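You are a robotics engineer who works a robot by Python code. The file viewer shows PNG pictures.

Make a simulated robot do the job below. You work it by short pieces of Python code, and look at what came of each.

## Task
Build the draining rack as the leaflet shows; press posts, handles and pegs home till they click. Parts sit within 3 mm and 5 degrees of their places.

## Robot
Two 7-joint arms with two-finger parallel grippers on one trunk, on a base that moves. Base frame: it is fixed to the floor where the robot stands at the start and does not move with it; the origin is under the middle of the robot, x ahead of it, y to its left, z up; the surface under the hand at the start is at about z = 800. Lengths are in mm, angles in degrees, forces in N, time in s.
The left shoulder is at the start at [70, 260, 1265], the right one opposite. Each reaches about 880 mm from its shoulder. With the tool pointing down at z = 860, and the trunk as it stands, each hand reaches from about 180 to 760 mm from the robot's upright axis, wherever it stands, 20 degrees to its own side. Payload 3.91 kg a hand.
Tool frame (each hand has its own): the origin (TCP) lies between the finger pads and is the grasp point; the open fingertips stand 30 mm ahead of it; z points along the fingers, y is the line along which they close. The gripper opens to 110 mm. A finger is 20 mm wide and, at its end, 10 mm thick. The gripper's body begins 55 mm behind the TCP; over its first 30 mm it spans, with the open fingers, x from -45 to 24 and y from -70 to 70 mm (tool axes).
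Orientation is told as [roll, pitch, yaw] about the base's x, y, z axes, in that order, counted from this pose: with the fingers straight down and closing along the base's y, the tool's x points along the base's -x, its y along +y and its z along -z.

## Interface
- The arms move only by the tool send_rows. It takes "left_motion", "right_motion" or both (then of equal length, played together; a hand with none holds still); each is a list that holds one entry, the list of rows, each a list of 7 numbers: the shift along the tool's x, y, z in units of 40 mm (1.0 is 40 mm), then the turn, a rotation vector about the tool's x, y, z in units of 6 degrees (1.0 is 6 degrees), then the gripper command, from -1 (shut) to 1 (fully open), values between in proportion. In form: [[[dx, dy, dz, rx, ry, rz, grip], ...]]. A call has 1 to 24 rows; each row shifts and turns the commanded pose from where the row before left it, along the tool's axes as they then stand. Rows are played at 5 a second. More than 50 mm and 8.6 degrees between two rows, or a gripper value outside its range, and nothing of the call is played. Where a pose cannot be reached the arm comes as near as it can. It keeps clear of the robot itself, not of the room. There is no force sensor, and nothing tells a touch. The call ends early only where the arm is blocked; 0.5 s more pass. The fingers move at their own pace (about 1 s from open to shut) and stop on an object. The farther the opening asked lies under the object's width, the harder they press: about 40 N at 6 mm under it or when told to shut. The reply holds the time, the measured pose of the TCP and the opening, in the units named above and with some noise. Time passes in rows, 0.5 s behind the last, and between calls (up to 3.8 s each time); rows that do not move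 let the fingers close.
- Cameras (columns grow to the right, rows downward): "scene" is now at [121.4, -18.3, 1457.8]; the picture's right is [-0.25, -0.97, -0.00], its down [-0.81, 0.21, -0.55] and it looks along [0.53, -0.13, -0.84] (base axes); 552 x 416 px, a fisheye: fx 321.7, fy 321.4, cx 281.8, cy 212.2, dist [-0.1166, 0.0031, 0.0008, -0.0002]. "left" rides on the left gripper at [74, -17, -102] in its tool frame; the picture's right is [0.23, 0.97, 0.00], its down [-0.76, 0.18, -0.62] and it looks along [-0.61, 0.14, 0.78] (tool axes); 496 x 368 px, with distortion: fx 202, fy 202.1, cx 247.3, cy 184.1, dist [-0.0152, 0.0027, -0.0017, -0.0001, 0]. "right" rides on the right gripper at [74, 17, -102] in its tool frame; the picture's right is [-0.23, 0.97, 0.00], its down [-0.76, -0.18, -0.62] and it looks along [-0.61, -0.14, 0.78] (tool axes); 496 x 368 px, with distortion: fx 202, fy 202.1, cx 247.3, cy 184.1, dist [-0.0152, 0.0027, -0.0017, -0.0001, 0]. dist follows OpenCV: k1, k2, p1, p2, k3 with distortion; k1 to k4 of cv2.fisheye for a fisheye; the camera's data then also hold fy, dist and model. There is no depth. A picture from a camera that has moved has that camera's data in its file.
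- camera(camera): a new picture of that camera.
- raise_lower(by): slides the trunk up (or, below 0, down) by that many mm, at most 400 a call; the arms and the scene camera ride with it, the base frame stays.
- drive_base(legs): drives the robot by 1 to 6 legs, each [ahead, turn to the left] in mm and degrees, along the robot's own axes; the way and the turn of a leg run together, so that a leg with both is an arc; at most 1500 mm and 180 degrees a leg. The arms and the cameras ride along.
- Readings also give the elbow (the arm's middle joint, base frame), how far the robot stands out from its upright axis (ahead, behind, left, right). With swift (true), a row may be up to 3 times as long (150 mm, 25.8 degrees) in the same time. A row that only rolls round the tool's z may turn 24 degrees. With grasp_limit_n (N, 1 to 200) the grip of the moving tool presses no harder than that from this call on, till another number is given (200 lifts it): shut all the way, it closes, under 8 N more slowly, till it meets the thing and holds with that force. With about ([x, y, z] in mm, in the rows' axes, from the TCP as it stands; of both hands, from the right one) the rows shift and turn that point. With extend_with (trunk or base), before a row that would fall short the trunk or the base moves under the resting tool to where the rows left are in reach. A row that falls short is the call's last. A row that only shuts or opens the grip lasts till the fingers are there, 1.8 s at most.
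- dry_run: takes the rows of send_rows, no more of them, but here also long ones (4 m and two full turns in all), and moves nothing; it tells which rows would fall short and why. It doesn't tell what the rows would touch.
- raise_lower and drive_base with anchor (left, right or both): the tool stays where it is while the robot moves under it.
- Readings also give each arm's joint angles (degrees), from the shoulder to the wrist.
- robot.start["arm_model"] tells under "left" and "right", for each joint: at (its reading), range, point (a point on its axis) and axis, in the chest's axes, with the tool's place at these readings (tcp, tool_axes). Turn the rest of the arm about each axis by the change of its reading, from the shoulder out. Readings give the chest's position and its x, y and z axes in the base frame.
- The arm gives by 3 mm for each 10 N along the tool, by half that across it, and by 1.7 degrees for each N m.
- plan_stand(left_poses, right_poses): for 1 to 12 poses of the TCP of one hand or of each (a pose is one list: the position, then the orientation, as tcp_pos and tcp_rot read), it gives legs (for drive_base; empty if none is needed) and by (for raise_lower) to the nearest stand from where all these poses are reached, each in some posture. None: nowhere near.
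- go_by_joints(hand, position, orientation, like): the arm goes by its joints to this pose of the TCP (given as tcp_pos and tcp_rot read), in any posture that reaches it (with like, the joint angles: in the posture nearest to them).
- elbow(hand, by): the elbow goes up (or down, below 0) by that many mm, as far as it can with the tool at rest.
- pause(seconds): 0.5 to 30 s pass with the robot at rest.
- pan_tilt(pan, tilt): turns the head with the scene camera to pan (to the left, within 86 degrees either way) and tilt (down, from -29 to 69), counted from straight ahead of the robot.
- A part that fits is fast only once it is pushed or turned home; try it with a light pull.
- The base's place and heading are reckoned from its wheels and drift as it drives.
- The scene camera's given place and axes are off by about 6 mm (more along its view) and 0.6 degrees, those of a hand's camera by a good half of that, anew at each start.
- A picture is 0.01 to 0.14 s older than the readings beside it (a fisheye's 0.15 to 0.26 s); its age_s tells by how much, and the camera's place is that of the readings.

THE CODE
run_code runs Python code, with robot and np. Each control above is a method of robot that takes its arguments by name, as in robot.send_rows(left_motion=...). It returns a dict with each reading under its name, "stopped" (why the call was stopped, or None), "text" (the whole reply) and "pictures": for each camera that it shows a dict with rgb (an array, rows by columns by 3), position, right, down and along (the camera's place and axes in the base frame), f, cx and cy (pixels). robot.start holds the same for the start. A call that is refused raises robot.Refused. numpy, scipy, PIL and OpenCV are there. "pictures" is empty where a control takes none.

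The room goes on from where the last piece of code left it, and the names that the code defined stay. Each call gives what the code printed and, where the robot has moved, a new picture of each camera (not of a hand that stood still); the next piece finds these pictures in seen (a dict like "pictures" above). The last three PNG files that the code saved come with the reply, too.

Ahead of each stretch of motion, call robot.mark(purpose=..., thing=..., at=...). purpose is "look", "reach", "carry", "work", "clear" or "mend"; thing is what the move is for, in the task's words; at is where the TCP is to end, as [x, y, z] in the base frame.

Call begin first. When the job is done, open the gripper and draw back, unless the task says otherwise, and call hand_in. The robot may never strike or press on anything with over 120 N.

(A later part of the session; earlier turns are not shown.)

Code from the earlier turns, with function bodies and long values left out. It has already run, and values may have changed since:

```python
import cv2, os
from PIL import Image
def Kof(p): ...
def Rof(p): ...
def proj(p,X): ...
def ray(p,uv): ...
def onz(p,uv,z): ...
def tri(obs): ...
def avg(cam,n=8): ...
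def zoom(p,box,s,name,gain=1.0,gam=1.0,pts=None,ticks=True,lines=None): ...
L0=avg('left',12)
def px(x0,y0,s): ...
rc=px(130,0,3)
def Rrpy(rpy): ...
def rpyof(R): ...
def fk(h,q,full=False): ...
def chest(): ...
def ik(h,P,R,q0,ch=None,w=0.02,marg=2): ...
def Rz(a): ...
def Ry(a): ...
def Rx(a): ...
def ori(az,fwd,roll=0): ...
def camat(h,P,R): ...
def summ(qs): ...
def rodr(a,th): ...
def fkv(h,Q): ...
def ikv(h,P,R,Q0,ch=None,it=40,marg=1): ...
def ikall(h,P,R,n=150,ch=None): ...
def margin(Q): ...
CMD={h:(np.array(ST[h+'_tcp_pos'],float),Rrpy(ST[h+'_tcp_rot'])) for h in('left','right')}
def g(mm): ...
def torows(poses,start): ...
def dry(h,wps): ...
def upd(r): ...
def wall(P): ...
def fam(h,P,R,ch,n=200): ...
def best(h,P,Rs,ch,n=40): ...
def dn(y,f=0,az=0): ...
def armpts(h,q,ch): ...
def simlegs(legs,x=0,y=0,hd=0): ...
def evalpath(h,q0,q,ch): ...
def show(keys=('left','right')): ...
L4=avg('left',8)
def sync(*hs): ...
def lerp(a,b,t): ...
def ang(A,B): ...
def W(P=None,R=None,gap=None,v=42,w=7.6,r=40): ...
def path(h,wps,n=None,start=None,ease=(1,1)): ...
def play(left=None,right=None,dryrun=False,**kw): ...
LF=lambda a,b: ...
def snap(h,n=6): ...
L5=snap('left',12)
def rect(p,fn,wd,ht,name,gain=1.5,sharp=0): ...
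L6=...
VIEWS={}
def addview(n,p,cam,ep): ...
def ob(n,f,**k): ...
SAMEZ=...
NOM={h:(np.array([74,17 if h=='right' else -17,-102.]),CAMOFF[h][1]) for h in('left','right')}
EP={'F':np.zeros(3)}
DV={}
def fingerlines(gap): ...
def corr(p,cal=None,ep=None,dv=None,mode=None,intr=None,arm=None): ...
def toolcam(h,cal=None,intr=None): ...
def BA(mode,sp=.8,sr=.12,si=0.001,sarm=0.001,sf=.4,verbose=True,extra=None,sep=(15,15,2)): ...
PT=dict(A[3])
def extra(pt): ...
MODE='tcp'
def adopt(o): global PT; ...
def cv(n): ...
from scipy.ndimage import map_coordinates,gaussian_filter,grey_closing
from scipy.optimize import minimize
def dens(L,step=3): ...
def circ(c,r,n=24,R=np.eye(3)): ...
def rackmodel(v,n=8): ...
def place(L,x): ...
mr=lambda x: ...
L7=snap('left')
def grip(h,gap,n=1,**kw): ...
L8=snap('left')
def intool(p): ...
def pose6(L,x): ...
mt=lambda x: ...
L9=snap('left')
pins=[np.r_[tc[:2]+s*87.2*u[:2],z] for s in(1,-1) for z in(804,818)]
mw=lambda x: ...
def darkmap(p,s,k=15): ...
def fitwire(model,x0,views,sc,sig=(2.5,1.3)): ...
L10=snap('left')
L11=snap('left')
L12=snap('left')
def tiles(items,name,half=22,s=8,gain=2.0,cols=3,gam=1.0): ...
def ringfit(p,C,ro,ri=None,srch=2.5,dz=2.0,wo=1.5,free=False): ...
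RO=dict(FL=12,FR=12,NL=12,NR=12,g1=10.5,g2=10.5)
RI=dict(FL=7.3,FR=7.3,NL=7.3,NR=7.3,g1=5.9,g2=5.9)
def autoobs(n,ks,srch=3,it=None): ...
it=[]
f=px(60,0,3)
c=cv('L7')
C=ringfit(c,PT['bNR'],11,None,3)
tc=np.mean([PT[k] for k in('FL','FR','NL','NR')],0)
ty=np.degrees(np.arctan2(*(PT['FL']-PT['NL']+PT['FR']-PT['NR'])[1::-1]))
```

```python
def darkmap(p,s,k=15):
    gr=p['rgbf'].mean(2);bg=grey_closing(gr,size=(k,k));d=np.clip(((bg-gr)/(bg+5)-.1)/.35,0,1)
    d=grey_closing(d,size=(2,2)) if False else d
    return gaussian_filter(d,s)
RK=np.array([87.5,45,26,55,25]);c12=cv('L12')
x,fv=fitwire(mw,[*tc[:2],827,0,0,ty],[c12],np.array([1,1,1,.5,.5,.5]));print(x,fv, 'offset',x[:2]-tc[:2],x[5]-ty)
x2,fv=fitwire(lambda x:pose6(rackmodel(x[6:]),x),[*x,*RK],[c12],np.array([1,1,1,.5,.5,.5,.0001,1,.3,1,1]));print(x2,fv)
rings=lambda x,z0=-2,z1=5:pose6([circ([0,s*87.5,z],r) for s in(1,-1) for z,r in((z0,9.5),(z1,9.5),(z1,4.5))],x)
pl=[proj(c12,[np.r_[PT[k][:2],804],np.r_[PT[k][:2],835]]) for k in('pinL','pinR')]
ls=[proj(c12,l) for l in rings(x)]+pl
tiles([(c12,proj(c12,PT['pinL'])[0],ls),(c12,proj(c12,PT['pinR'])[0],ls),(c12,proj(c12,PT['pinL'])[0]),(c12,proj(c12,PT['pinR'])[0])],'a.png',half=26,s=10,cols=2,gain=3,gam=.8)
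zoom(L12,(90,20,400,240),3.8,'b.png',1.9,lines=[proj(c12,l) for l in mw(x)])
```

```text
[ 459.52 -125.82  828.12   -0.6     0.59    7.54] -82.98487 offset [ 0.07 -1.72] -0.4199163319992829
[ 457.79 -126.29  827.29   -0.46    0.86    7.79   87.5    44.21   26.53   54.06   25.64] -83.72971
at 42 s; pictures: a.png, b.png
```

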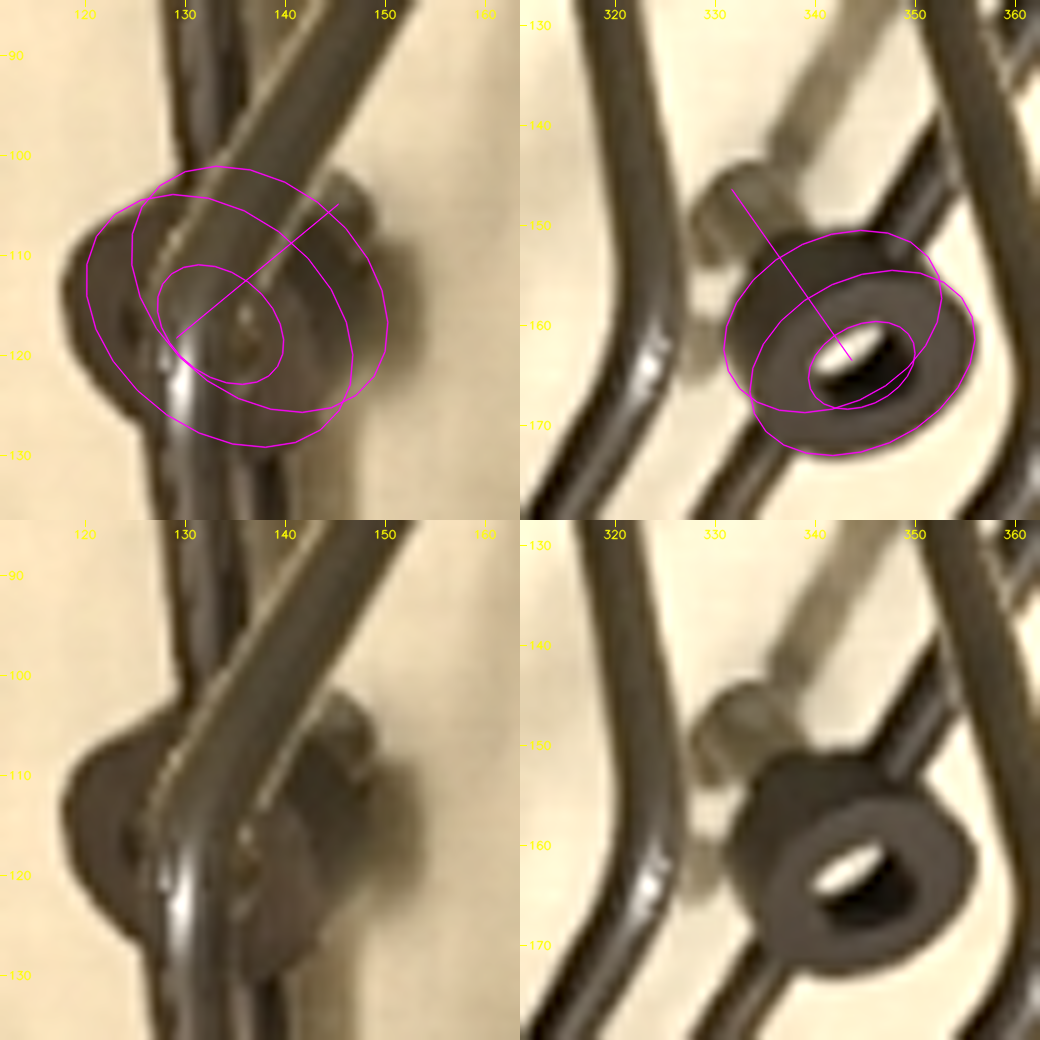

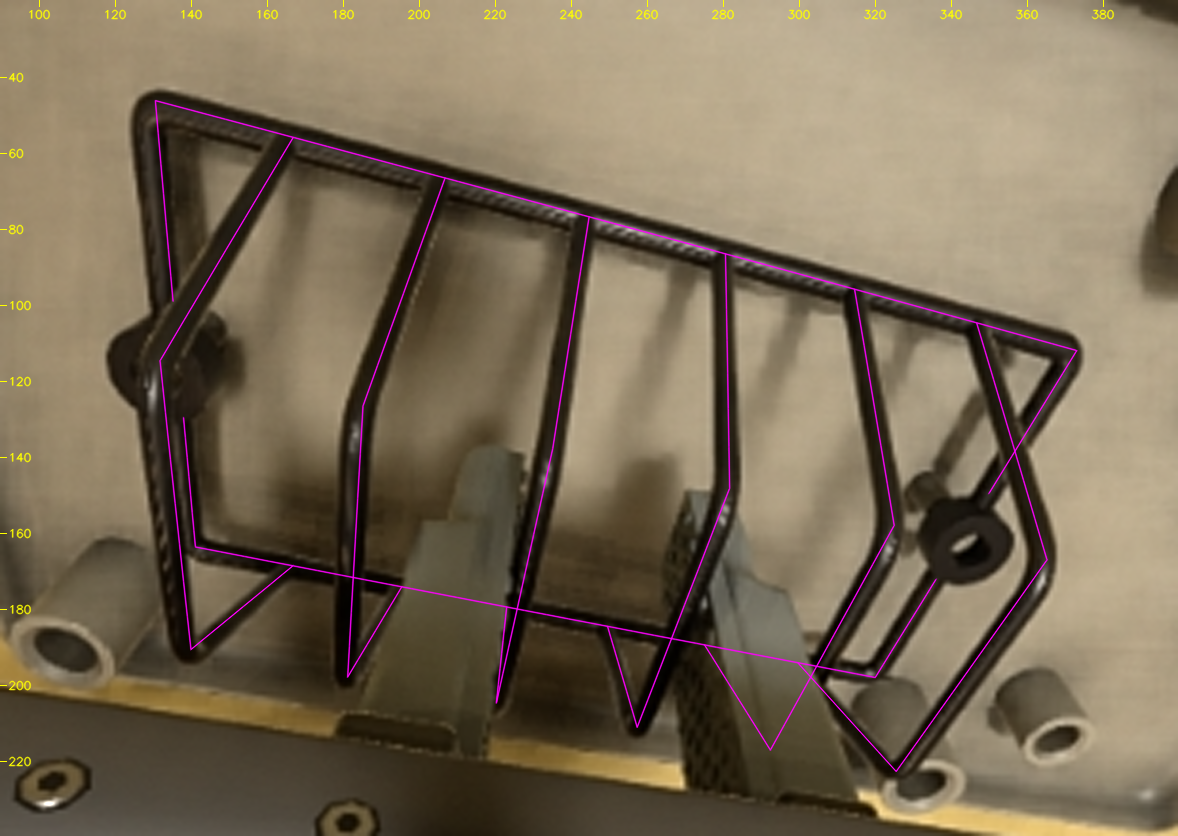

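```python
for z in(831,833,835):
    a,b=onz(c12,[(131,116.3),(344.3,164.8)],z);print(z,np.linalg.norm(a-b).round(1),(a-PT['pinL'])[:2],(b-PT['pinR'])[:2])
z=833;a,b=onz(c12,[(131,116.3),(344.3,164.8)],z)
ls=[proj(c12,circ(C-[0,0,d],r)) for C in(a,b) for d,r in((0,9.5),(0,4.4),(7,9.5))]
tiles([(c12,proj(c12,PT['pinL'])[0],ls),(c12,proj(c12,PT['pinR'])[0],ls)],'a.png',half=26,s=10,cols=2,gain=3,gam=.8)
```

```text
831 179.7 [-0.12  0.37] [-2.47 -4.47]
833 177.3 [ 0.97 -0.43] [-1.67 -2.9 ]
835 174.9 [ 2.06 -1.23] [-0.87 -1.33]
at 42 s; pictures: a.png
```

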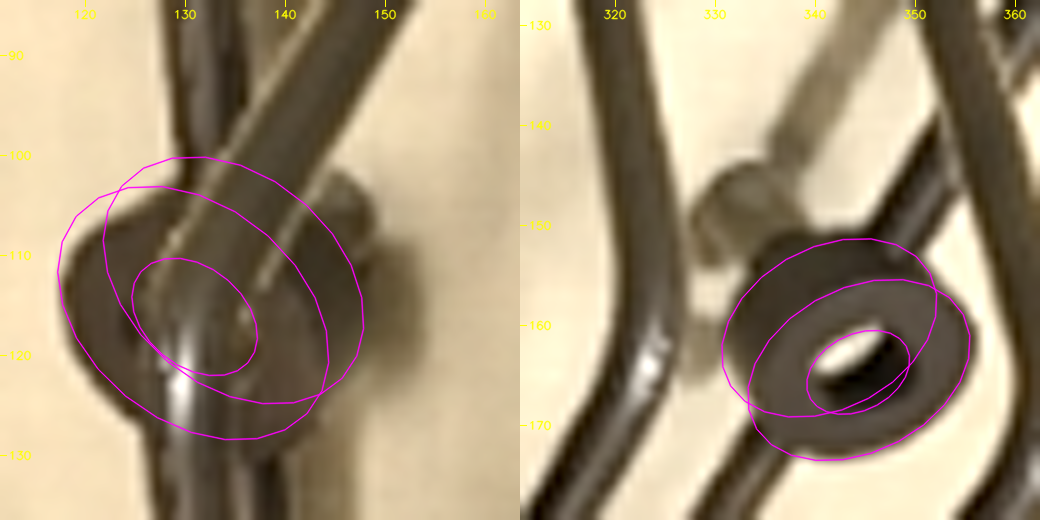

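```python
sync('left');P,R=CMD['left']
play(left=path('left',[W(P+[.4,1.5,-5],Rz(.4)@R,v=5,r=2),W(P+[.4,1.5,-20.5],v=5)]))
L13=snap('left');S13=snap('scene')
print('rack shift in picture',np.abs(L13['rgbf']-L12['rgbf'])[150:175,335:355].mean())
tiles([(L13,(135,115)),(L13,(340,160)),(L12,(135,115)),(L12,(340,160))],'a.png',half=26,s=9,cols=2,gain=3,gam=.8)
```

```text
left 6 rows; cmd [ 459.1 -123.5  860.7] err [-1.  -2.4  0.5] [ 0.2   0.03 -0.4 ] gap 29.6 q [  89    1 -119   83  -61    2   27] elbow [ 490   80 1239] wall 693 chest z 1263.3
rack shift in picture 15.277889
at 43 s; pictures: scene, left, a.png
```

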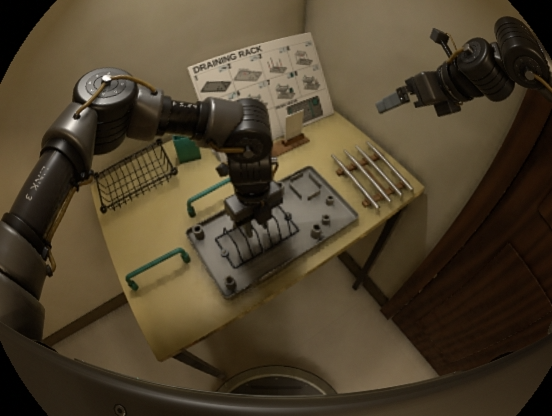

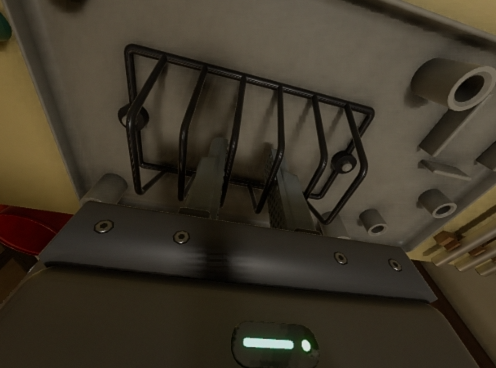

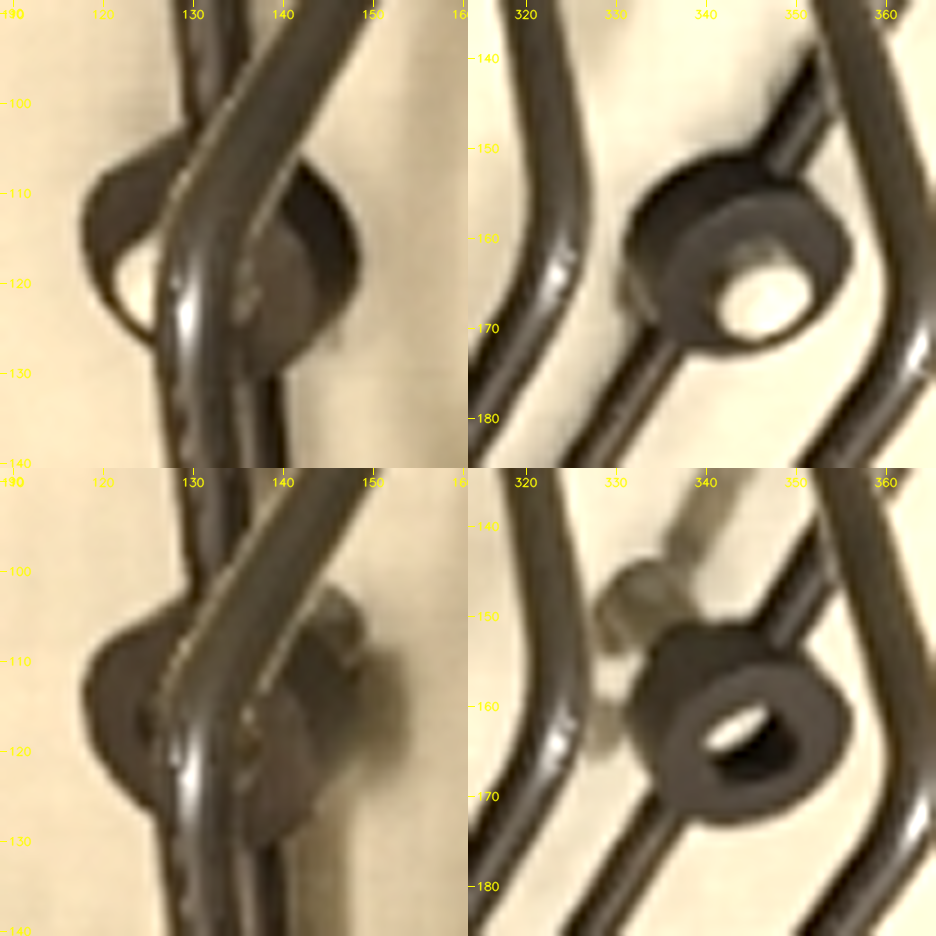

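```python
def mask(h,gap):
    c=toolcam(h);m=np.zeros((368,496),np.uint8)
    def box(x0,x1,y0,y1,z0,z1):
        X=np.array([[x,y,z] for x in(x0,x1) for y in(y0,y1) for z in(z0,z1)],float);cv2.fillConvexPoly(m,cv2.convexHull(proj(c,X).astype(np.int32)),1)
    for s in(1,-1):
        box(-10,10,s*gap/2,s*(gap/2+10.5),5,30);box(-10,10,s*gap/2,s*(gap/2+16),-45,8)
    pl=np.array([(87,200),(408,243),(495,368),(0,368),(0,290),(42,250)]);
    if h=='right': pl=np.c_[495-pl[:,0],pl[:,1]-4]
    cv2.fillPoly(m,[pl.astype(np.int32)],1);return m
def camfor(h,P,R):
    p=camat(h,P,R);p['name']=h;p['tcp']=(np.array(P,float),R);return corr(p)
def vis(h,P,R,gap,X):
    uv=proj(camfor(h,P,R),X);m=cv2.distanceTransform(np.pad(1-mask(h,gap),1),cv2.DIST_L2,3)[1:-1,1:-1]
    return [(int(u),int(v),int(m[int(v),int(u)]) if 0<=u<496 and 0<=v<368 else -1) for u,v in uv]
SK=np.array([PT[k] for k in('FL','NL','FR','NR')])+[0,0,5]
for P,R in[([520,110,930],Rx(-55)@ori(8,0,180)),([520,110,930],Rz(-15)@Rx(-55)@ori(0,0,180)),([520,120,930],Rz(-25)@Rx(-55)@ori(0,0,180)),([500,120,940],Rz(-20)@Rx(-50)@ori(0,0,180)),([480,120,940],Rz(-20)@Rx(-55)@ori(0,0,180))]:
    c=camfor('left',P,R);d=SK-c['position'];print(P,c['position'].round(),np.linalg.norm(d,axis=1).round(),np.degrees(np.arctan2(d[:,1],d[:,0])).round(),vis('left',P,R,40,SK),vis('left',P,R,110,SK))
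    print(fam('left',P,R,chest()))
for m in('cam',): BA(m,sp=1.3,sr=.15,extra=extra)
```

```text
[520, 110, 930] [591. 208. 964.] [251. 341. 454. 509.] [-109. -134.  -95. -113.] [(240, 106, 37), (216, 190, 3), (310, 84, 72), (280, 146, 2)] [(240, 106, 75), (216, 190, 25), (310, 84, 74), (280, 146, 41)]
q3 -146..6 marg 30 [ 15.  59. -24. 114. -50.   2. -31.] elbow [ 378.  516. 1074.] wall 1140 minwall 1073
[520, 110, 930] [616. 180. 973.] [241. 343. 432. 496.] [-119. -141.  -99. -117.] [(243, 81, 62), (245, 167, 22), (332, 15, 15), (308, 100, 56)] [(243, 81, 78), (245, 167, 51), (332, 15, 15), (308, 100, 60)]
q3 -146..-7 marg 38 [ 38.  64. -53. 106. -46.  18. -46.] elbow [ 426.  505. 1129.] wall 1122 minwall 1067
[520, 120, 930] [627. 172. 973.] [240. 346. 427. 494.] [-122. -143. -101. -118.] [(250, 57, 55), (258, 145, 18), (349, -41, -1), (324, 64, 62)] [(250, 57, 55), (258, 145, 62), (349, -41, -1), (324, 64, 62)]
q3 -146..-20 marg 42 [ 64.  66. -88. 102. -37.  31. -50.] elbow [ 460.  490. 1185.] wall 1102 minwall 1054
[500, 120, 940] [600. 178. 991.] [244. 338. 434. 492.] [-115. -139.  -97. -115.] [(254, 47, 45), (259, 146, 16), (360, -26, -1), (331, 76, 73)] [(254, 47, 45), (259, 146, 61), (360, -26, -1), (331, 76, 73)]
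q3 -146..-14 marg 33 [ 47.  67. -63. 111. -48.  17. -45.] elbow [ 436.  507. 1157.] wall 1123 minwall 1073
[480, 120, 940] [582. 181. 983.] [236. 324. 433. 486.] [-109. -136.  -94. -113.] [(242, 19, 19), (249, 134, 27), (346, -53, -1), (318, 60, 58)] [(242, 19, 19), (249, 134, 75), (346, -53, -1), (318, 60, 58)]
q3 -146..-7 marg 31 [ 35.  67. -51. 113. -48.  19. -47.] elbow [ 416.  519. 1136.] wall 1138 minwall 1086
== cam si 0.001 sarm 0.001 cost 119.6
S0 rms 0.30 dv [-0.51 -0.47  0.58  0.01 -0.03  0.07] {}
L0 rms 0.28 dv [ 0.38  0.85  0.76  0.13 -0.04 -0.01] {}
R0 rms 0.17 dv [ 0.11 -0.37  1.13  0.   -0.   -0.12] {}
S3 rms 0.22 dv [-0.03 -0.82 -0.17 -0.19 -0.01 -0.11] {}
R3 rms 0.31 dv [0.03 0.83 1.3  0.03 0.06 0.  ] {}
S4 rms 0.28 dv [ 0.84 -0.49 -0.56 -0.03 -0.05  0.1 ] {}
L4 rms 0.31 dv [ 1.08  1.68 -0.9   0.07  0.11 -0.03] {'leafBL': [-0.2, -0.9]}
R4 rms 0.31 dv [-1.39  0.18  0.03 -0.02  0.09 -0.  ] {}
S6 rms 0.34 dv [ 0.44 -0.1  -0.04  0.01 -0.08 -0.05] {}
L6 rms 0.35 dv [-1.32  0.49 -1.92  0.   -0.06  0.13] {}
L9 rms 0.18 dv [ 0.9  -0.85 -0.75 -0.03 -0.01 -0.01] {}
L10 rms 0.27 dv [-0.56  0.06 -0.62 -0.03 -0.06  0.  ] {}
L12 rms 0.07 dv [ 0.09 -0.47  1.36  0.   -0.    0.  ] {}
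L7 rms 0.09 dv [-0.07 -0.53 -0.21 -0.02  0.02  0.02] {}
fingers left [[0.0, 0.1], [-0.1, -0.2], [-0.2, 0.1], [-0.0, -0.0]]
fingers right [[0.1, -0.4], [-0.4, -0.1], [0.3, 0.0], [0.0, 0.3]]
{'scene': array([ 8.48, -1.04,  9.34, -0.2 ,  0.39, -0.37]), 'left': array([-0.72, -1.33,  0.95, -0.05,  0.39,  0.22]), 'right': array([ 0.22,  1.24, -0.55,  0.06,  0.14, -0.01])} {'0': array([-1.8 ,  0.83, -0.6 ]), 'M': array([ 0.43,  1.2 , -1.86]), 'F': array([0., 0., 0.])} {'f': array([ 9.49, 56.25, 29.71])}
at 43 s; pictures: none, as the robot has not moved
```

```python
f4=px(90,55,5);f4s=px(230,100,6)
ob('R4',f4,p1n=(935,597),p2n=(1032,573),p3n=(1129,548));ob('R0',rc,p1n=(393,128),p2n=(301,161),p3n=(216,190),p4n=(135,216))
for k in('p1n','p2n','p3n'): print(k,tri([(cv(n),VIEWS[n]['obs'][k]) for n in('R4','R0')]),PT[k[:2]+'f'])
print(onz(cv('R0'),VIEWS['R0']['obs']['p4n'],819),PT['p4f'])
print('cradles',onz(cv('R4'),[f4(905,272),f4(1085,215),f4(975,513),f4(1060,490)],815),'spine',onz(cv('R4'),[f4(1003,280),f4(1045,455)],805))
print('table edge',onz(cv('R4'),[f4(1172,0),f4(1249,200)],801),PT['tabNR'])
for dz in(-80,-130):
    ch=(chest()[0]+[0,0,dz],chest()[1]);print(dz)
    for P,R in[([527,-418,836],ori(0,-5,180)),([505,-462,836],ori(0,-5,180)),([505,-506,836],ori(0,-3,180)),([505,-547,836],Rx(-14)@ori(0,0,180))]: print(' pick',P,fam('right',P,R,ch))
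    for k,az,z in(('FL',35,945),('NL',40,920),('NL',55,920),('FR',35,920),('NR',35,920),('NR',50,920)): print(' ',k,az,fam('right',[*PT[k][:2],z],ori(az,85,180),ch))
    print(' obs',fam('left',[505,110,950],Rz(-17)@Rx(-55)@ori(0,0,180),ch))
```

```text
p1n (array([ 388.36, -424.17,  811.06]), [[0.0, -0.0], [0.0, -0.0]]) [ 601.1  -418.4   818.22]
p2n (array([ 388.84, -468.04,  834.85]), [[0.1, -0.0], [0.1, -0.1]]) [ 602.37 -462.07  818.26]
p3n (array([ 390.54, -511.23,  830.67]), [[-0.2, -0.0], [-0.3, -0.0]]) [ 604.09 -506.04  818.24]
[[ 392.46 -556.86  819.  ]] [ 605.61 -550.52  818.26]
cradles [[ 539.95 -442.74  815.  ]
 [ 543.91 -527.49  815.  ]
 [ 422.44 -450.42  815.  ]
 [ 423.9  -490.28  815.  ]] spine [[ 527.68 -486.95  805.  ]
 [ 442.57 -488.48  805.  ]]
table edge [[ 635.3  -589.58  801.  ]
 [ 535.89 -603.2   801.  ]] [ 392.44 -618.42  803.88]
-80
 pick [527, -418, 836] q3 -9..1 marg 16 [ 62.  -7.  -9.  32.  20. -99. 143.] elbow [ 257. -305. 1034.] wall 348 minwall 306
 pick [505, -462, 836] q3 -9..2 marg 18 [ 64.  -5.  -9.  27.  36. -97. 125.] elbow [ 257. -322. 1048.] wall 331 minwall 282
 pick [505, -506, 836] q3 -4..2 marg 22 [ 66.  -0.  -2.  25.  11. -93. 143.] elbow [ 245. -356. 1055.] wall 299 minwall 273
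 pick [505, -547, 836] q3 -26..-0 marg 25 [ 61.   2. -13.  33.  16. -88. 142.] elbow [ 230. -360. 1027.] wall 297 minwall 263
  FL 35 q3 -146..-21 marg 32 [  57.    9.  -92.   99.   14.  -25. -125.] elbow [ 194. -367.  976.] wall 296 minwall 286
  NL 40 q3 -144..-2 marg 22 [  61.   19. -119.  122.   42.  -29. -138.] elbow [ 160. -426.  993.] wall 243 minwall 243
  NL 55 q3 -146..-8 marg 28 [  16.   10.  -36.  116.  -50.  -14. -143.] elbow [  20. -298.  830.] wall 391 minwall 220
  FR 35 q3 -146..15 marg 52 [  60.   29.  -86.   86.    6.    6. -116.] elbow [ 124. -470. 1010.] wall 206 minwall 196
  NR 35 q3 -146..15 marg 32 [  16.   25.  -17.  112.  -46.   -4. -139.] elbow [ -35. -389.  859.] wall 310 minwall 148
  NR 50 q3 -146..3 marg 40 [  36.   41.  -50.  104.  -28.   18. -131.] elbow [  -9. -490.  952.] wall 206 minwall 147
 obs q3 -146..-9 marg 27 [ 42.  67. -40. 117. -57.  20. -34.] elbow [ 429.  515. 1077.] wall 1132 minwall 1087
-130
 pick [527, -418, 836] q3 -15..6 marg 15 [  72.   -3.    4.   20.  -49.  -99. -157.] elbow [ 262. -349. 1045.] wall 304 minwall 298
 pick [505, -462, 836] q3 -15..9 marg 16 [ 71.  -7. -11.  19.  53. -99. 110.] elbow [ 274. -317. 1043.] wall 333 minwall 274
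 pick [505, -506, 836] q3 -7..4 marg 18 [ 71.  -2.  -6.  22.  36. -97. 121.] elbow [ 261. -347. 1040.] wall 306 minwall 261
 pick [505, -547, 836] q3 -27..2 marg 23 [ 66.   0. -15.  31.  40. -92. 120.] elbow [ 248. -352. 1007.] wall 303 minwall 255
  FL 35 q3 -146..-19 marg 33 [  62.   10.  -91.  103.   10.  -31. -119.] elbow [ 209. -378.  958.] wall 283 minwall 275
  NL 40 q3 -145..-4 marg 16 [   6.   -6.  -21.  128.  -60.  -36. -144.] elbow [   7. -180.  763.] wall 510 minwall 234
  NL 55 q3 -146..-11 marg 22 [  19.    6.  -30.  122.  -59.  -19. -134.] elbow [  49. -282.  785.] wall 402 minwall 210
  FR 35 q3 -146..18 marg 53 [  69.   31.  -93.   91.    8.    1. -109.] elbow [ 133. -488. 1008.] wall 186 minwall 183
  NR 35 q3 -146..12 marg 27 [  19.   22.  -10.  117.  -55.   -9. -131.] elbow [  -8. -384.  810.] wall 311 minwall 139
  NR 50 q3 -146..3 marg 36 [  31.   34.  -29.  108.  -48.   11. -130.] elbow [   3. -461.  873.] wall 233 minwall 139
 obs q3 -146..-10 marg 24 [ 48.  69. -39. 120. -59.  23. -27.] elbow [ 436.  516. 1048.] wall 1131 minwall 1087
at 43 s; pictures: none, as the robot has not moved
```

```python
def famo(h,P,R,ch,n=120):
    Q0=np.random.RandomState(1).uniform([30,0,-140,30,-70,-50,-160],[130,80,-60,120,60,50,160],(n,7))
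    Q,e,pts=ikv(h,P,R,Q0,ch,40);ok=(e<1)&(Q[:,2]<-55)&(Q[:,1]<90)
    if not ok.any(): return 'none'
    Q=Q[ok];pts=pts[ok];m=margin(Q);i=m.argmax();return f'm{m[i]:.0f} {Q[i].round().astype(int)} w{wall(pts[i,3]):.0f}/{wall(pts[:,3]).min():.0f}'
for hd,dz in((-10,0),(-10,-60),(0,0),(0,-60),(6,0)):
    ch=(np.array([-19,67,1263+dz]),Rz(hd));print(hd,dz)
    for P,R in[([520,-420,836],ori(1.5,-5,180)),([505,-464,836],ori(1.5,-5,180)),([505,-508,836],ori(1.5,-5,180)),([505,-549,836],Rx(-14)@ori(1.5,0,180))]: print('  pick',P,famo('right',P,R,ch))
    for k,az,z in(('FL',35,940),('NL',55,925),('FR',35,925),('NR',45,925)): print('  ',k,az,famo('right',[*PT[k][:2],z],ori(az,85,180),ch))
    print('   obs',famo('left',[505,110,950],Rz(-17)@Rx(-55)@ori(0,0,180),ch))
```

```text
-10 0
  pick [520, -420, 836] m20 [  84   25 -127   48  -61   22  -71] w249/249
  pick [505, -464, 836] m21 [  83   28 -123   44  -63   21  -79] w232/232
  pick [505, -508, 836] m19 [  79   24 -128   24  -65   32  -91] w255/236
  pick [505, -549, 836] m24 [  81   32 -122   42  -60    7  -84] w216/215
   FL 35 m41 [  52   24 -105  101   40  -25 -131] w280/280
   NL 55 m27 [  53   36 -120  117   40   -8 -139] w217/215
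   FR 35 m53 [  51   47  -94   91   27    5 -117] w178/175
   NR 45 m36 [  51   63 -109  108   35   15 -125] w137/135
   obs m48 [ 74  44 -95  96 -36  26 -41] w1117/1056
-10 -60
  pick [520, -420, 836] m20 [  92   27 -127   57  -64   22  -69] w233/229
  pick [505, -464, 836] m19 [  92   31 -128   55  -65   23  -74] w215/213
  pick [505, -508, 836] m17 [  89   30 -128   41  -67   28  -85] w221/220
  pick [505, -549, 836] m20 [  91   35 -127   53  -63    8  -79] w199/194
   FL 35 m34 [  63   24 -112  110   43  -34 -128] w265/263
   NL 55 m17 [  65   36 -129  127   46  -16 -138] w208/199
   FR 35 m44 [  62   51 -103  100   28   -2 -113] w156/156
   NR 45 m27 [  65   67 -120  117   34   10 -122] w122/121
   obs m43 [ 79  46 -90 101 -40  27 -35] w1127/1071
0 0
  pick [520, -420, 836] m24 [  86   44 -123   66  -60   13  -66] w205/201
  pick [505, -464, 836] m24 [  85   48 -123   63  -60   14  -72] w190/186
  pick [505, -508, 836] m23 [  83   48 -122   53  -61   19  -81] w190/190
  pick [505, -549, 836] m25 [  83   51 -121   60  -59    0  -78] w176/173
   FL 35 m34 [  49   34 -106  109   50  -27 -138] w270/269
   NL 55 m21 [  50   44 -125  123   52   -8 -145] w217/208
   FR 35 m46 [  48   59  -99   98   38    2 -117] w161/161
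   NR 45 m32 [  45   72 -115  112   47   15 -126] w129/129
   obs m47 [ 78  28 -99  85 -37  32 -42] w1101/1044
0 -60
  pick [520, -420, 836] m20 [  95   46 -127   73  -64   15  -64] w195/187
  pick [505, -464, 836] m20 [  95   50 -127   70  -64   15  -70] w179/173
  pick [505, -508, 836] m19 [  94   50 -128   61  -65   19  -79] w178/174
  pick [505, -549, 836] m20 [  94   54 -126   67  -64    1  -76] w166/160
   FL 35 m26 [  61   34 -115  118   56  -36 -137] w261/255
   NL 55 m11 [  10   47  -56  133    4  -15 -147] w224/193
   FR 35 m36 [  60   64 -108  108   37   -4 -115] w144/143
   NR 45 m22 [  61   78 -125  122   43   12 -126] w117/117
   obs m48 [ 85  30 -99  90 -36  33 -35] w1112/1054
6 0
  pick [520, -420, 836] m24 [  86   55 -122   73  -60   10  -65] w190/185
  pick [505, -464, 836] m24 [  85   59 -121   69  -60   11  -72] w176/172
  pick [505, -508, 836] m24 [  84   59 -122   61  -60   15  -79] w175/173
  pick [505, -549, 836] m26 [  83   62 -120   66  -58   -3  -77] w164/161
   FL 35 m29 [  44   40 -102  113   54  -27 -143] w267/266
   NL 55 m18 [  47   48 -127  126   59   -7 -150] w222/206
   FR 35 m42 [  39   66  -94  102   42    2 -118] w158/158
   NR 45 m30 [  34   77 -110  114   54   17 -128] w131/131
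   obs m41 [ 79  18 -99  76 -40  36 -45] w1087/1037
at 43 s; pictures: none, as the robot has not moved
```

```python
robot.mark(purpose='clear',thing='plate rack',at=[458,-125,950])
grip('left',38);sync('left');P,R=CMD['left']
play(left=path('left',[W(P+[0,0,42],v=20,r=10),W(P+[0,0,90],gap=60,v=35)]))
L14=snap('left');S14=snap('scene')
robot.mark(purpose='reach',thing='posts',at=[520,-420,836])
upd(robot.drive_base(legs=[[0,24]]));upd(robot.pan_tilt(pan=-22,tilt=56));show();sync('left','right')
S15=snap('scene');R15=snap('right')
zoom(L14,(60,0,460,260),3,'a.png',1.9)
zoom(R15,(0,0,496,260),2.4,'b.png',1.6)
```

```text
left gap 37.5 tcp [457.0, -123.9, 860.1] [-0.1, 0.0, -171.5] err [-2.1 -0.4 -0.6] None
left 6 rows; cmd [ 457.  -123.9  950.1] err [0.2 1.3 1. ] [-0.27 -0.24 -0.1 ] gap 59.6 q [  98    4 -114   91  -66    7   33] elbow [ 498   94 1306] wall 705 chest z 1262.7
t 48.6 stopped None base [-18.7, 69.5, -2.3] chest [-18.9, 66.5, 1262.1]
  left [492.7, 95.1, 949.7] [0.3, 0.0, -146.8] gap 59.6 q [98.1, 4.0, -113.7, 91.5, -66.6, 7.4, 32.8] elbow [437.6, 310.8, 1307.0] wall 929
  right [543.5, -192.3, 1169.9] [-0.2, 38.0, -157.4] gap 110.1 q [112.4, 47.6, -96.1, 118.4, -65.9, -9.4, -43.1] elbow [286.5, -464.2, 1366.5] wall 186
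at 49 s; pictures: scene, right, left, a.png, b.png
```

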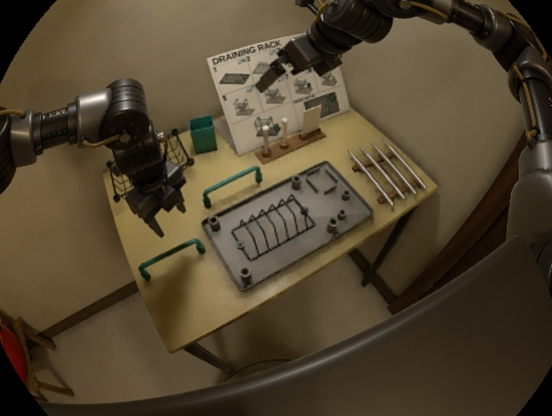

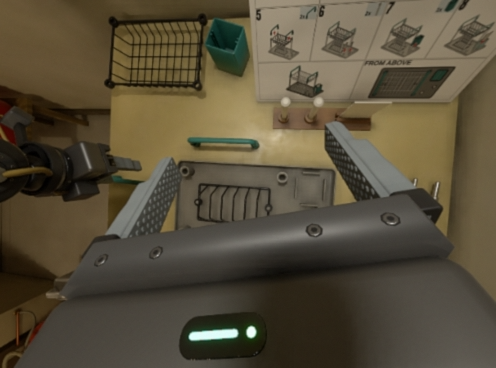

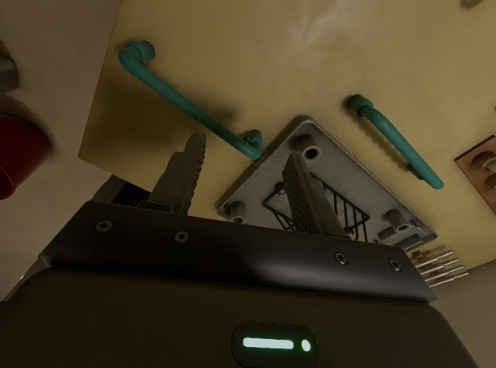

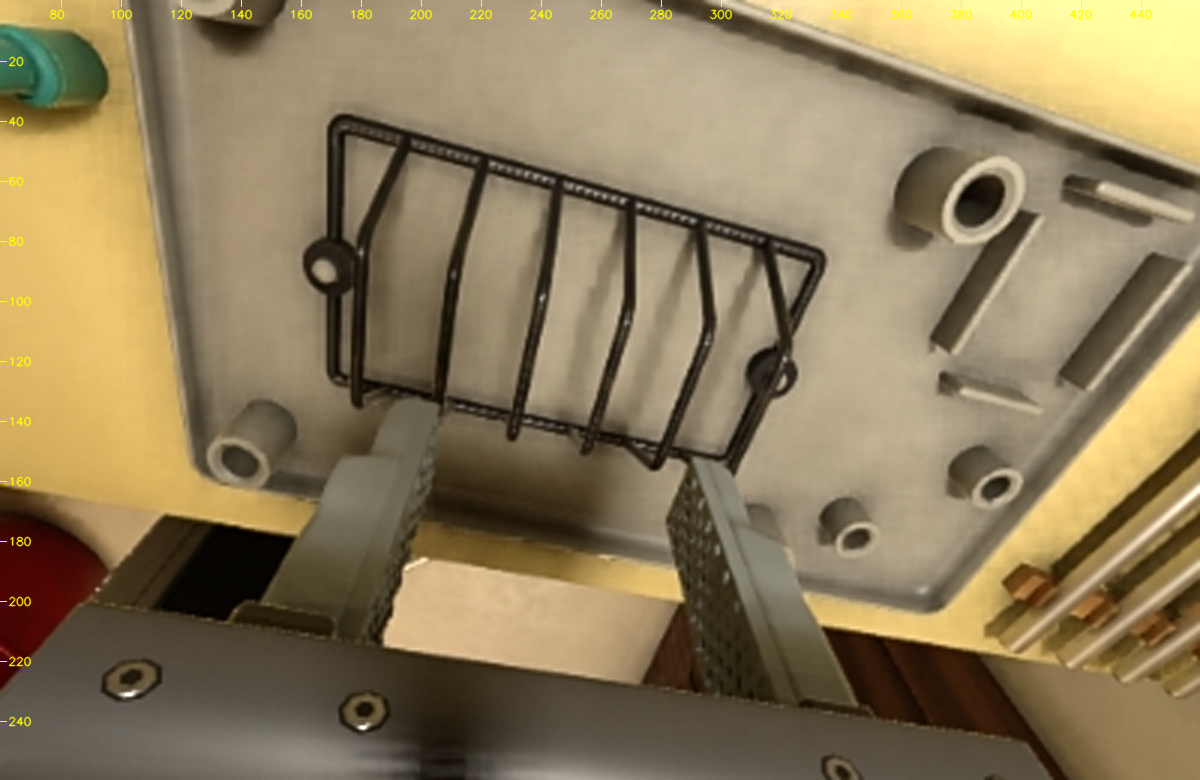

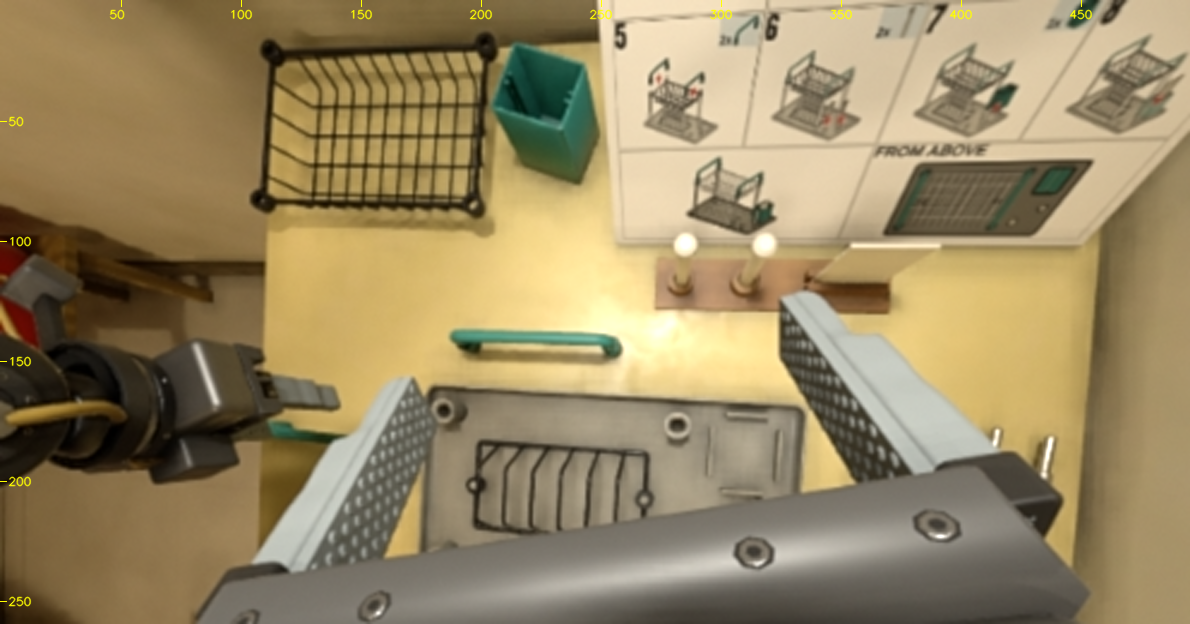

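```python
L15=snap('left')
print(np.array([p['tcp'][1].T@(p['position']-p['tcp'][0])-NOM['left'][0] for p in(L0,L4,L5,L6,L7,L8,L9,L10,L11,L12,L13,L14,L15)]).T)
_corr=corr
def corr(p,cal=None,ep=None,dv=None,mode=None,intr=None,arm=None):
    mode=mode or MODE
    if mode=='avg' and p['name']!='scene':
        P,R=p['tcp'];h=p['name'];q=dict(p);q['position']=(p['position']+P+R@NOM[h][0])/2
        q['right'],q['down'],q['along']=(Rof(p)+NOM[h][1]@R.T)/2;return _corr(q,cal,ep,dv,'cam',intr,arm)
    return _corr(p,cal,ep,dv,mode,intr,arm)
MODE='avg'
def newepoch(old):
    # the reference epoch is always called 'F': rename the present one
    for V in VIEWS.values():
        if V['ep']=='F': V['ep']=old
    EP[old]=np.zeros(3)
addview('L14',L14,'left','F');autoobs('L14',['FR','NL','g1','g2'],3.6)
newepoch('A')
addview('S15',S15,'scene','F');addview('R15',R15,'right','F');addview('L15',L15,'left','F');it=[]
autoobs('S15',['FL','FR','NL','NR','g1','g2'],6,it);autoobs('R15',['FL','FR'],6,it);autoobs('L15',['FL','NL','FR'],6,it)
ob('R15',px(0,0,2.4),pegA=(685,243),pegB=(764,243),bNR=(472,204),bNL=(263,200),bFR=(486,44),bFL=(272,51),st2=(655,308),st1=(656,260),st3=(890,313),leafBL=(616,245),dvL=(851,245),dvR=(940,246))
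tiles(it,'a.png',half=16,s=6,cols=6)
adopt(BA('avg',sp=1.0,sr=.13,extra=extra))
def tray():
    global tc,ty
    tc=np.mean([PT[k] for k in('FL','FR','NL','NR')],0);ty=np.degrees(np.arctan2(*(PT['FL']-PT['NL']+PT['FR']-PT['NR'])[1::-1]));print('tray',tc,ty)
tray()
for k in PT: print(k,PT[k].round(1),end='; ')
```

```text
[[ 0.52 -0.59 -2.46 -1.79 -0.45 -2.06  0.53  0.6  -1.99 -0.29  1.45  0.79 -1.12]
 [-2.5  -2.79 -1.64 -2.61  0.53  2.48  0.38  1.89  0.62  1.25  1.45  0.65  3.69]
 [ 0.67 -1.44  0.8   0.18 -0.42 -0.73 -1.44 -1.9  -1.77  1.4  -0.04  0.4  -1.57]]
== avg si 0.001 sarm 0.001 cost 139.5
S0 rms 0.29 dv [-0.43 -0.48  0.43 -0.01 -0.04  0.04] {}
L0 rms 0.30 dv [ 0.41  0.4   0.51  0.11 -0.03 -0.01] {}
R0 rms 0.16 dv [ 0.01  0.1   0.51  0.06  0.04 -0.08] {}
S3 rms 0.22 dv [ 0.03 -0.59 -0.16 -0.16  0.   -0.12] {}
R3 rms 0.30 dv [-0.03  0.6   0.37  0.04  0.08  0.02] {}
S4 rms 0.29 dv [ 0.45 -0.24 -0.37 -0.02 -0.04  0.08] {}
L4 rms 0.31 dv [ 1.02  0.82 -0.15  0.05 -0.   -0.08] {'leafBL': [-0.2, -0.9]}
R4 rms 0.30 dv [-1.37  0.29  0.43 -0.05  0.09  0.03] {}
S6 rms 0.35 dv [ 0.25 -0.07 -0.1   0.02 -0.05 -0.05] {}
L6 rms 0.38 dv [-0.81  0.22 -1.09 -0.03 -0.04  0.14] {'st1': [-0.2, -1.0]}
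L9 rms 0.20 dv [ 0.78 -0.33 -0.11 -0.02 -0.01 -0.02] {}
L10 rms 0.29 dv [-0.06 -0.13  0.15 -0.05 -0.07 -0.01] {}
L12 rms 0.06 dv [-0.39 -0.42  0.65 -0.01  0.01 -0.02] {}
L7 rms 0.06 dv [-0.42 -0.13 -0.05 -0.01  0.04 -0.  ] {}
L14 rms 0.06 dv [ 0.56 -0.01 -0.03  0.01 -0.03  0.07] {}
S15 rms 0.36 dv [ 0.36  0.25  0.11 -0.   -0.01  0.05] {'FR': [0.3, 0.9]}
R15 rms 0.27 dv [-0.6  -0.35 -1.06  0.08  0.12  0.04] {}
L15 rms 0.18 dv [ 0.25  0.07 -0.04  0.08  0.02 -0.01] {}
fingers left [[-0.1, 0.0], [-0.1, -0.2], [-0.2, 0.1], [0.0, -0.0]]
fingers right [[0.2, -0.4], [-0.4, -0.1], [0.2, -0.1], [-0.1, 0.3]]
{'scene': array([ 7.52, -1.35,  8.41, -0.21,  0.41, -0.41]), 'left': array([-0.63, -1.13,  0.58, -0.05,  0.36,  0.2 ]), 'right': array([ 0.49,  1.13, -0.64, -0.03,  0.07, -0.06])} {'0': array([-1.8 ,  2.37,  0.01]), 'A': array([0.42, 0.87, 0.62]), 'M': array([ 0.69,  2.31, -1.21]), 'F': array([0., 0., 0.])} {'f': array([ 9.49, 56.27, 29.5 ])}
tray [ 461.11 -119.    840.33] 8.542214590333291
FL [518.3   5.9 840.4]; FR [ 552.4 -221.6  840.3]; NR [ 403.9 -244.   840.4]; NL [369.8 -16.3 840.2]; g1 [ 425.2 -283.1  827.1]; g2 [ 471.5 -322.9  827.2]; rR [632.1  55.5 807. ]; rL [582.6 224.5 807.2]; bNR [717.8  13.1 846.2]; bNL [689.1 241.2 846.1]; bFR [867.   31.8 846.5]; bFL [838.2 259.9 846.2]; cupa [782.6  -7.  804.6]; cupb [769.3 -73.8 804.6]; pegA [ 689.  -195.8  909.4]; pegB [ 699.7 -254.7  909.2]; st1 [ 710.4 -167.3  803.7]; st2 [ 662.  -175.5  803.4]; st3 [ 696.4 -391.9  803.8]; leafBL [ 717.  -123.4  804.7]; dvL [ 705.3 -313.4  916.2]; dvR [ 714.1 -373.2  916.3]; tabNR [ 398.9 -613.9  804.6]; p1f [ 605.5 -411.8  819.1]; p2f [ 607.2 -455.4  819.2]; p3f [ 609.4 -499.3  819.2]; p4f [ 611.4 -543.8  819.2]; pinR [ 474.1 -205.5  818.4]; p1n [ 393.1 -419.6  810.8]; p2n [ 394.3 -464.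   830.5]; p3n [ 396.8 -508.3  822.8]; pinL [448.2 -32.  818.6];
at 49 s; pictures: a.png
```

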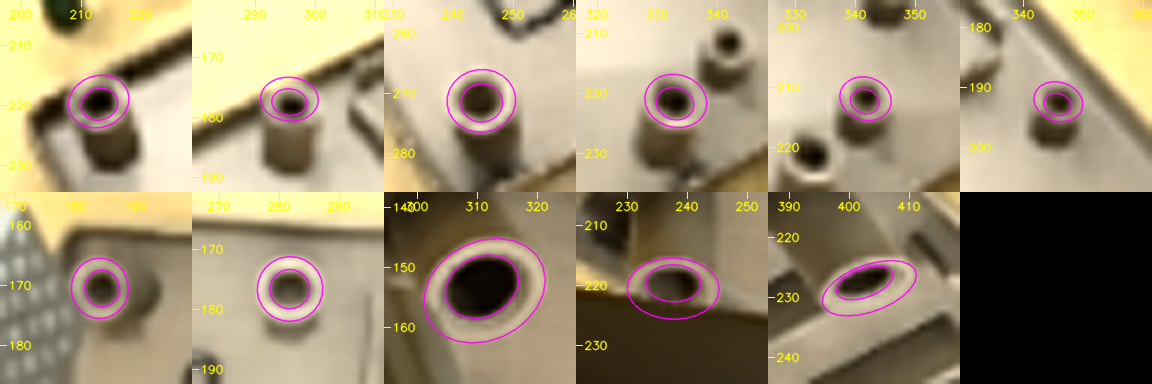

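```python
sync('left','right')
RGP=ori(2.1,-5,180)
pr=path('right',[W([521,-400,1010],ori(4,3,180),gap=50,r=80),W([521,-415,920],RGP,gap=32)])
ROBS=Rz(-15)@Rx(-55)@ori(0,0,180)
pl=path('left',[W([505,115,950],ROBS,gap=60)],n=len(pr))
if play(left=pl,right=pr,dryrun=True):
    robot.mark(purpose='reach',thing='post 1',at=[521,-415,836])
    play(left=pl,right=pr)
    R16=snap('right');L16=snap('left');S16=snap('scene')
    ls=[proj(corr(R16),[PT[f'p{i}f'],PT[f'p{i}f']-Rz(2.1)@[212,0,0]]) for i in(1,2,3,4)]
    zoom(R16,(60,0,460,260),3,'a.png',1.6,lines=ls)
    zoom(L16,(140,0,420,220),4,'b.png',1.9,pts=proj(corr(L16),[PT[k] for k in RO]))
```

```text
10 rows: every row is in reach
left 10 rows; cmd [505. 115. 950.] err [ 0.5 -0.5  1.3] [-0.03 -0.1   0.1 ] gap 59.6 q [  82   32 -108   90  -25   31  -36] elbow [ 399  489 1209] wall 1110 chest z 1265.3
right 10 rows; cmd [ 521. -415.  920.] err [-0.7  2.2 -1.6] [ 0.11 -0.3   0.09] gap 32.1 q [  93   44 -117   71  -72   12  -67] elbow [ 323 -450 1269] wall 194 chest z 1265.3
at 51 s; pictures: scene, right, left, a.png, b.png
```

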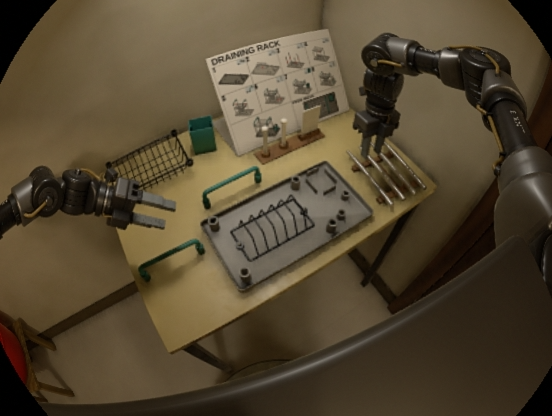

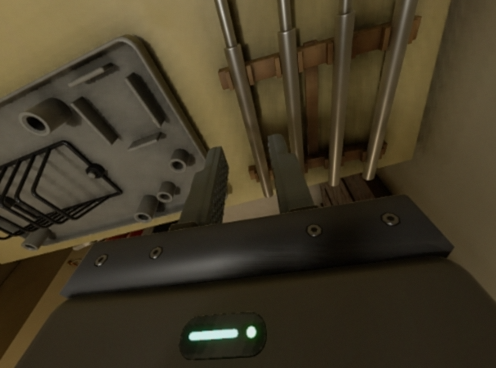

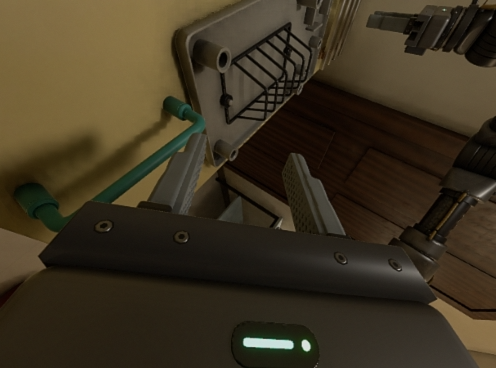

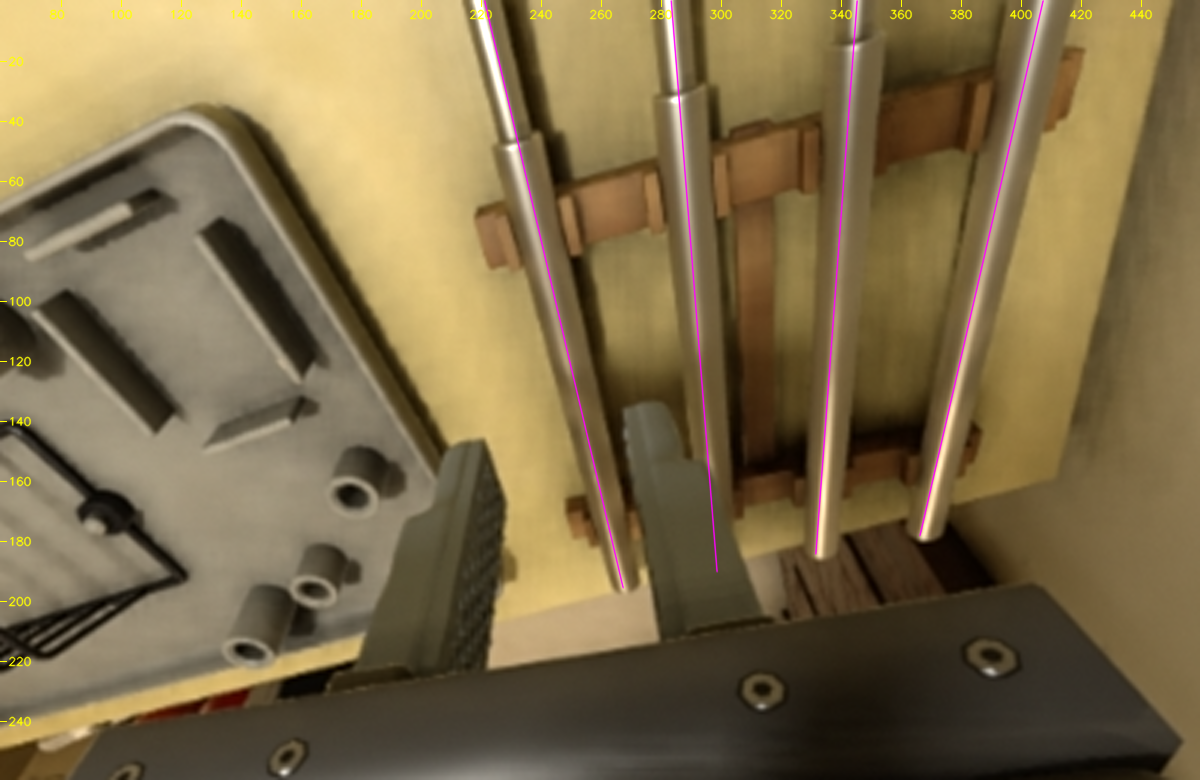

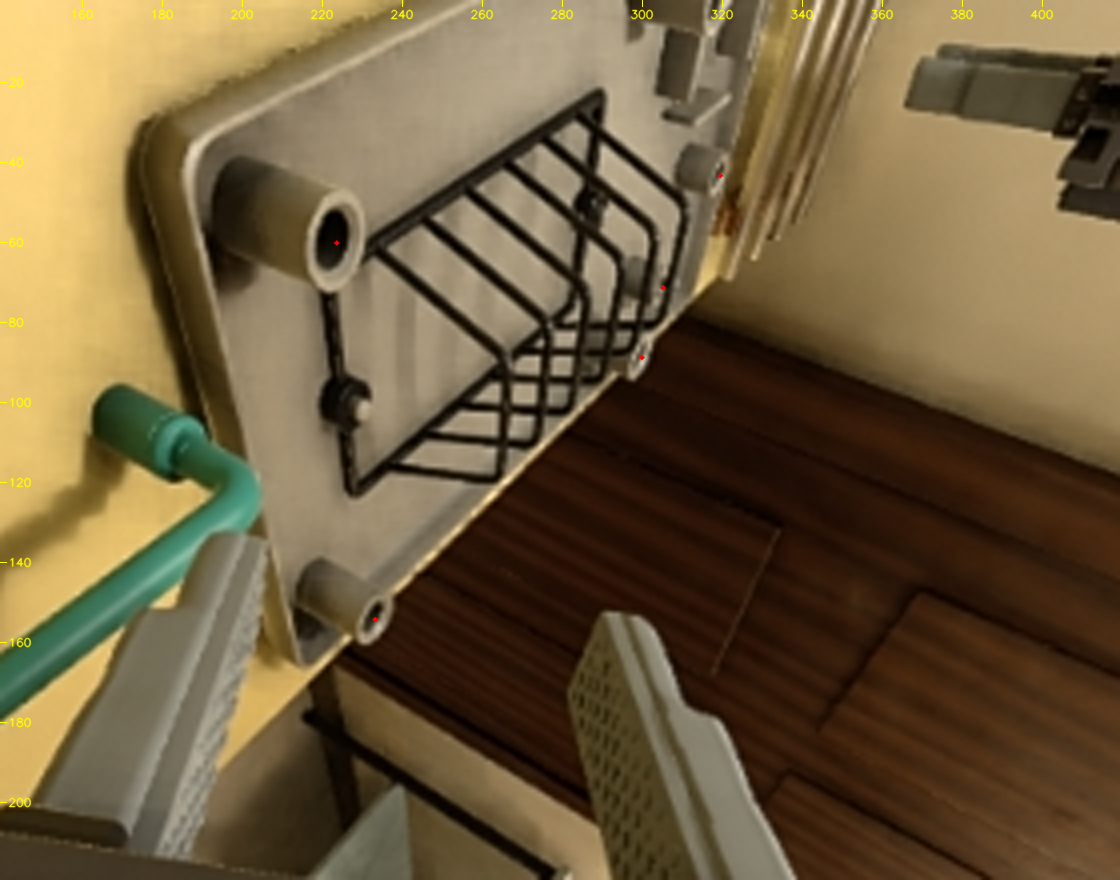

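```python
addview('R16',R16,'right','F');it=[];autoobs('R16',['FR','NR','g1','g2'],3,it)
addview('L16',L16,'left','F');autoobs('L16',['FL','NL'],3,it)
f=px(60,0,3)
for n in('R0','R4'):
    for k in('p1n','p2n','p3n','p4n'): VIEWS[n]['obs'].pop(k,None)
ob('R16',f,tabNR=(1059,477),cr1=(475,215),sp1=(772,200))
ob('R0',rc,sp1=(279,268));
adopt(BA('avg',sp=1.0,sr=.13,extra=extra,verbose=False));tray()
c=cv('R16');print(DV['R16'])
print('shoulder top',onz(c,[f(521,146),f(682,96),f(857,44)],826));print('near end top',onz(c,[f(626,592),f(822,560),f(925,541)],826))
print('cradle near edge',onz(c,[f(487,268),f(610,240),f(770,197),f(930,157)],812),'far edge',onz(c,[f(610,178),f(930,88)],812))
print({k:PT[k].round(1) for k in('p1f','p2f','p3f','p4f','sp1','tabNR')})
print('wall',onz(c,[f(1059,477),f(1166,0)],801))
zoom(R16,(200,0,440,200),5,'a.png',1.6)
```

```text
== avg si 0.001 sarm 0.001 cost 222.5
{'scene': array([ 8.47, -1.51,  8.78, -0.22,  0.35, -0.5 ]), 'left': array([-0.76, -1.31,  0.94, -0.05,  0.41,  0.16]), 'right': array([ 1.19,  0.33, -0.23, -0.26, -0.13, -0.22])} {'0': array([-1.88,  2.13,  0.21]), 'A': array([ 0.77, -0.32,  0.79]), 'M': array([-0.12,  0.12, -0.96]), 'F': array([0., 0., 0.])} {'f': array([ 9.48, 56.19, 29.69])}
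tray [ 461.67 -118.96  840.12] 8.763705642473225
[-0.98 -0.38 -1.06  0.09  0.18 -0.15]
shoulder top [[ 571.7  -414.04  826.  ]
 [ 574.27 -455.9   826.  ]
 [ 576.49 -497.71  826.  ]]
near end top [[ 396.35 -420.28  826.  ]
 [ 399.21 -506.4   826.  ]
 [ 401.87 -548.64  826.  ]]
cradle near edge [[ 539.84 -394.68  812.  ]
 [ 540.43 -434.    812.  ]
 [ 543.04 -482.1   812.  ]
 [ 544.76 -526.87  812.  ]] far edge [[ 556.93 -436.31  812.  ]
 [ 561.49 -523.45  812.  ]]
{'p1f': array([ 607.5, -411.1,  819.2]), 'p2f': array([ 609.6, -454.7,  819.2]), 'p3f': array([ 612. , -498.7,  819.2]), 'p4f': array([ 614.3, -543.2,  819.2]), 'sp1': array([ 484.5, -532.4,  615.3]), 'tabNR': array([ 402.8, -615.8,  802. ])}
wall [[ 403.6  -615.34  801.  ]
 [ 567.23 -586.33  801.  ]]
at 51 s; pictures: a.png
```

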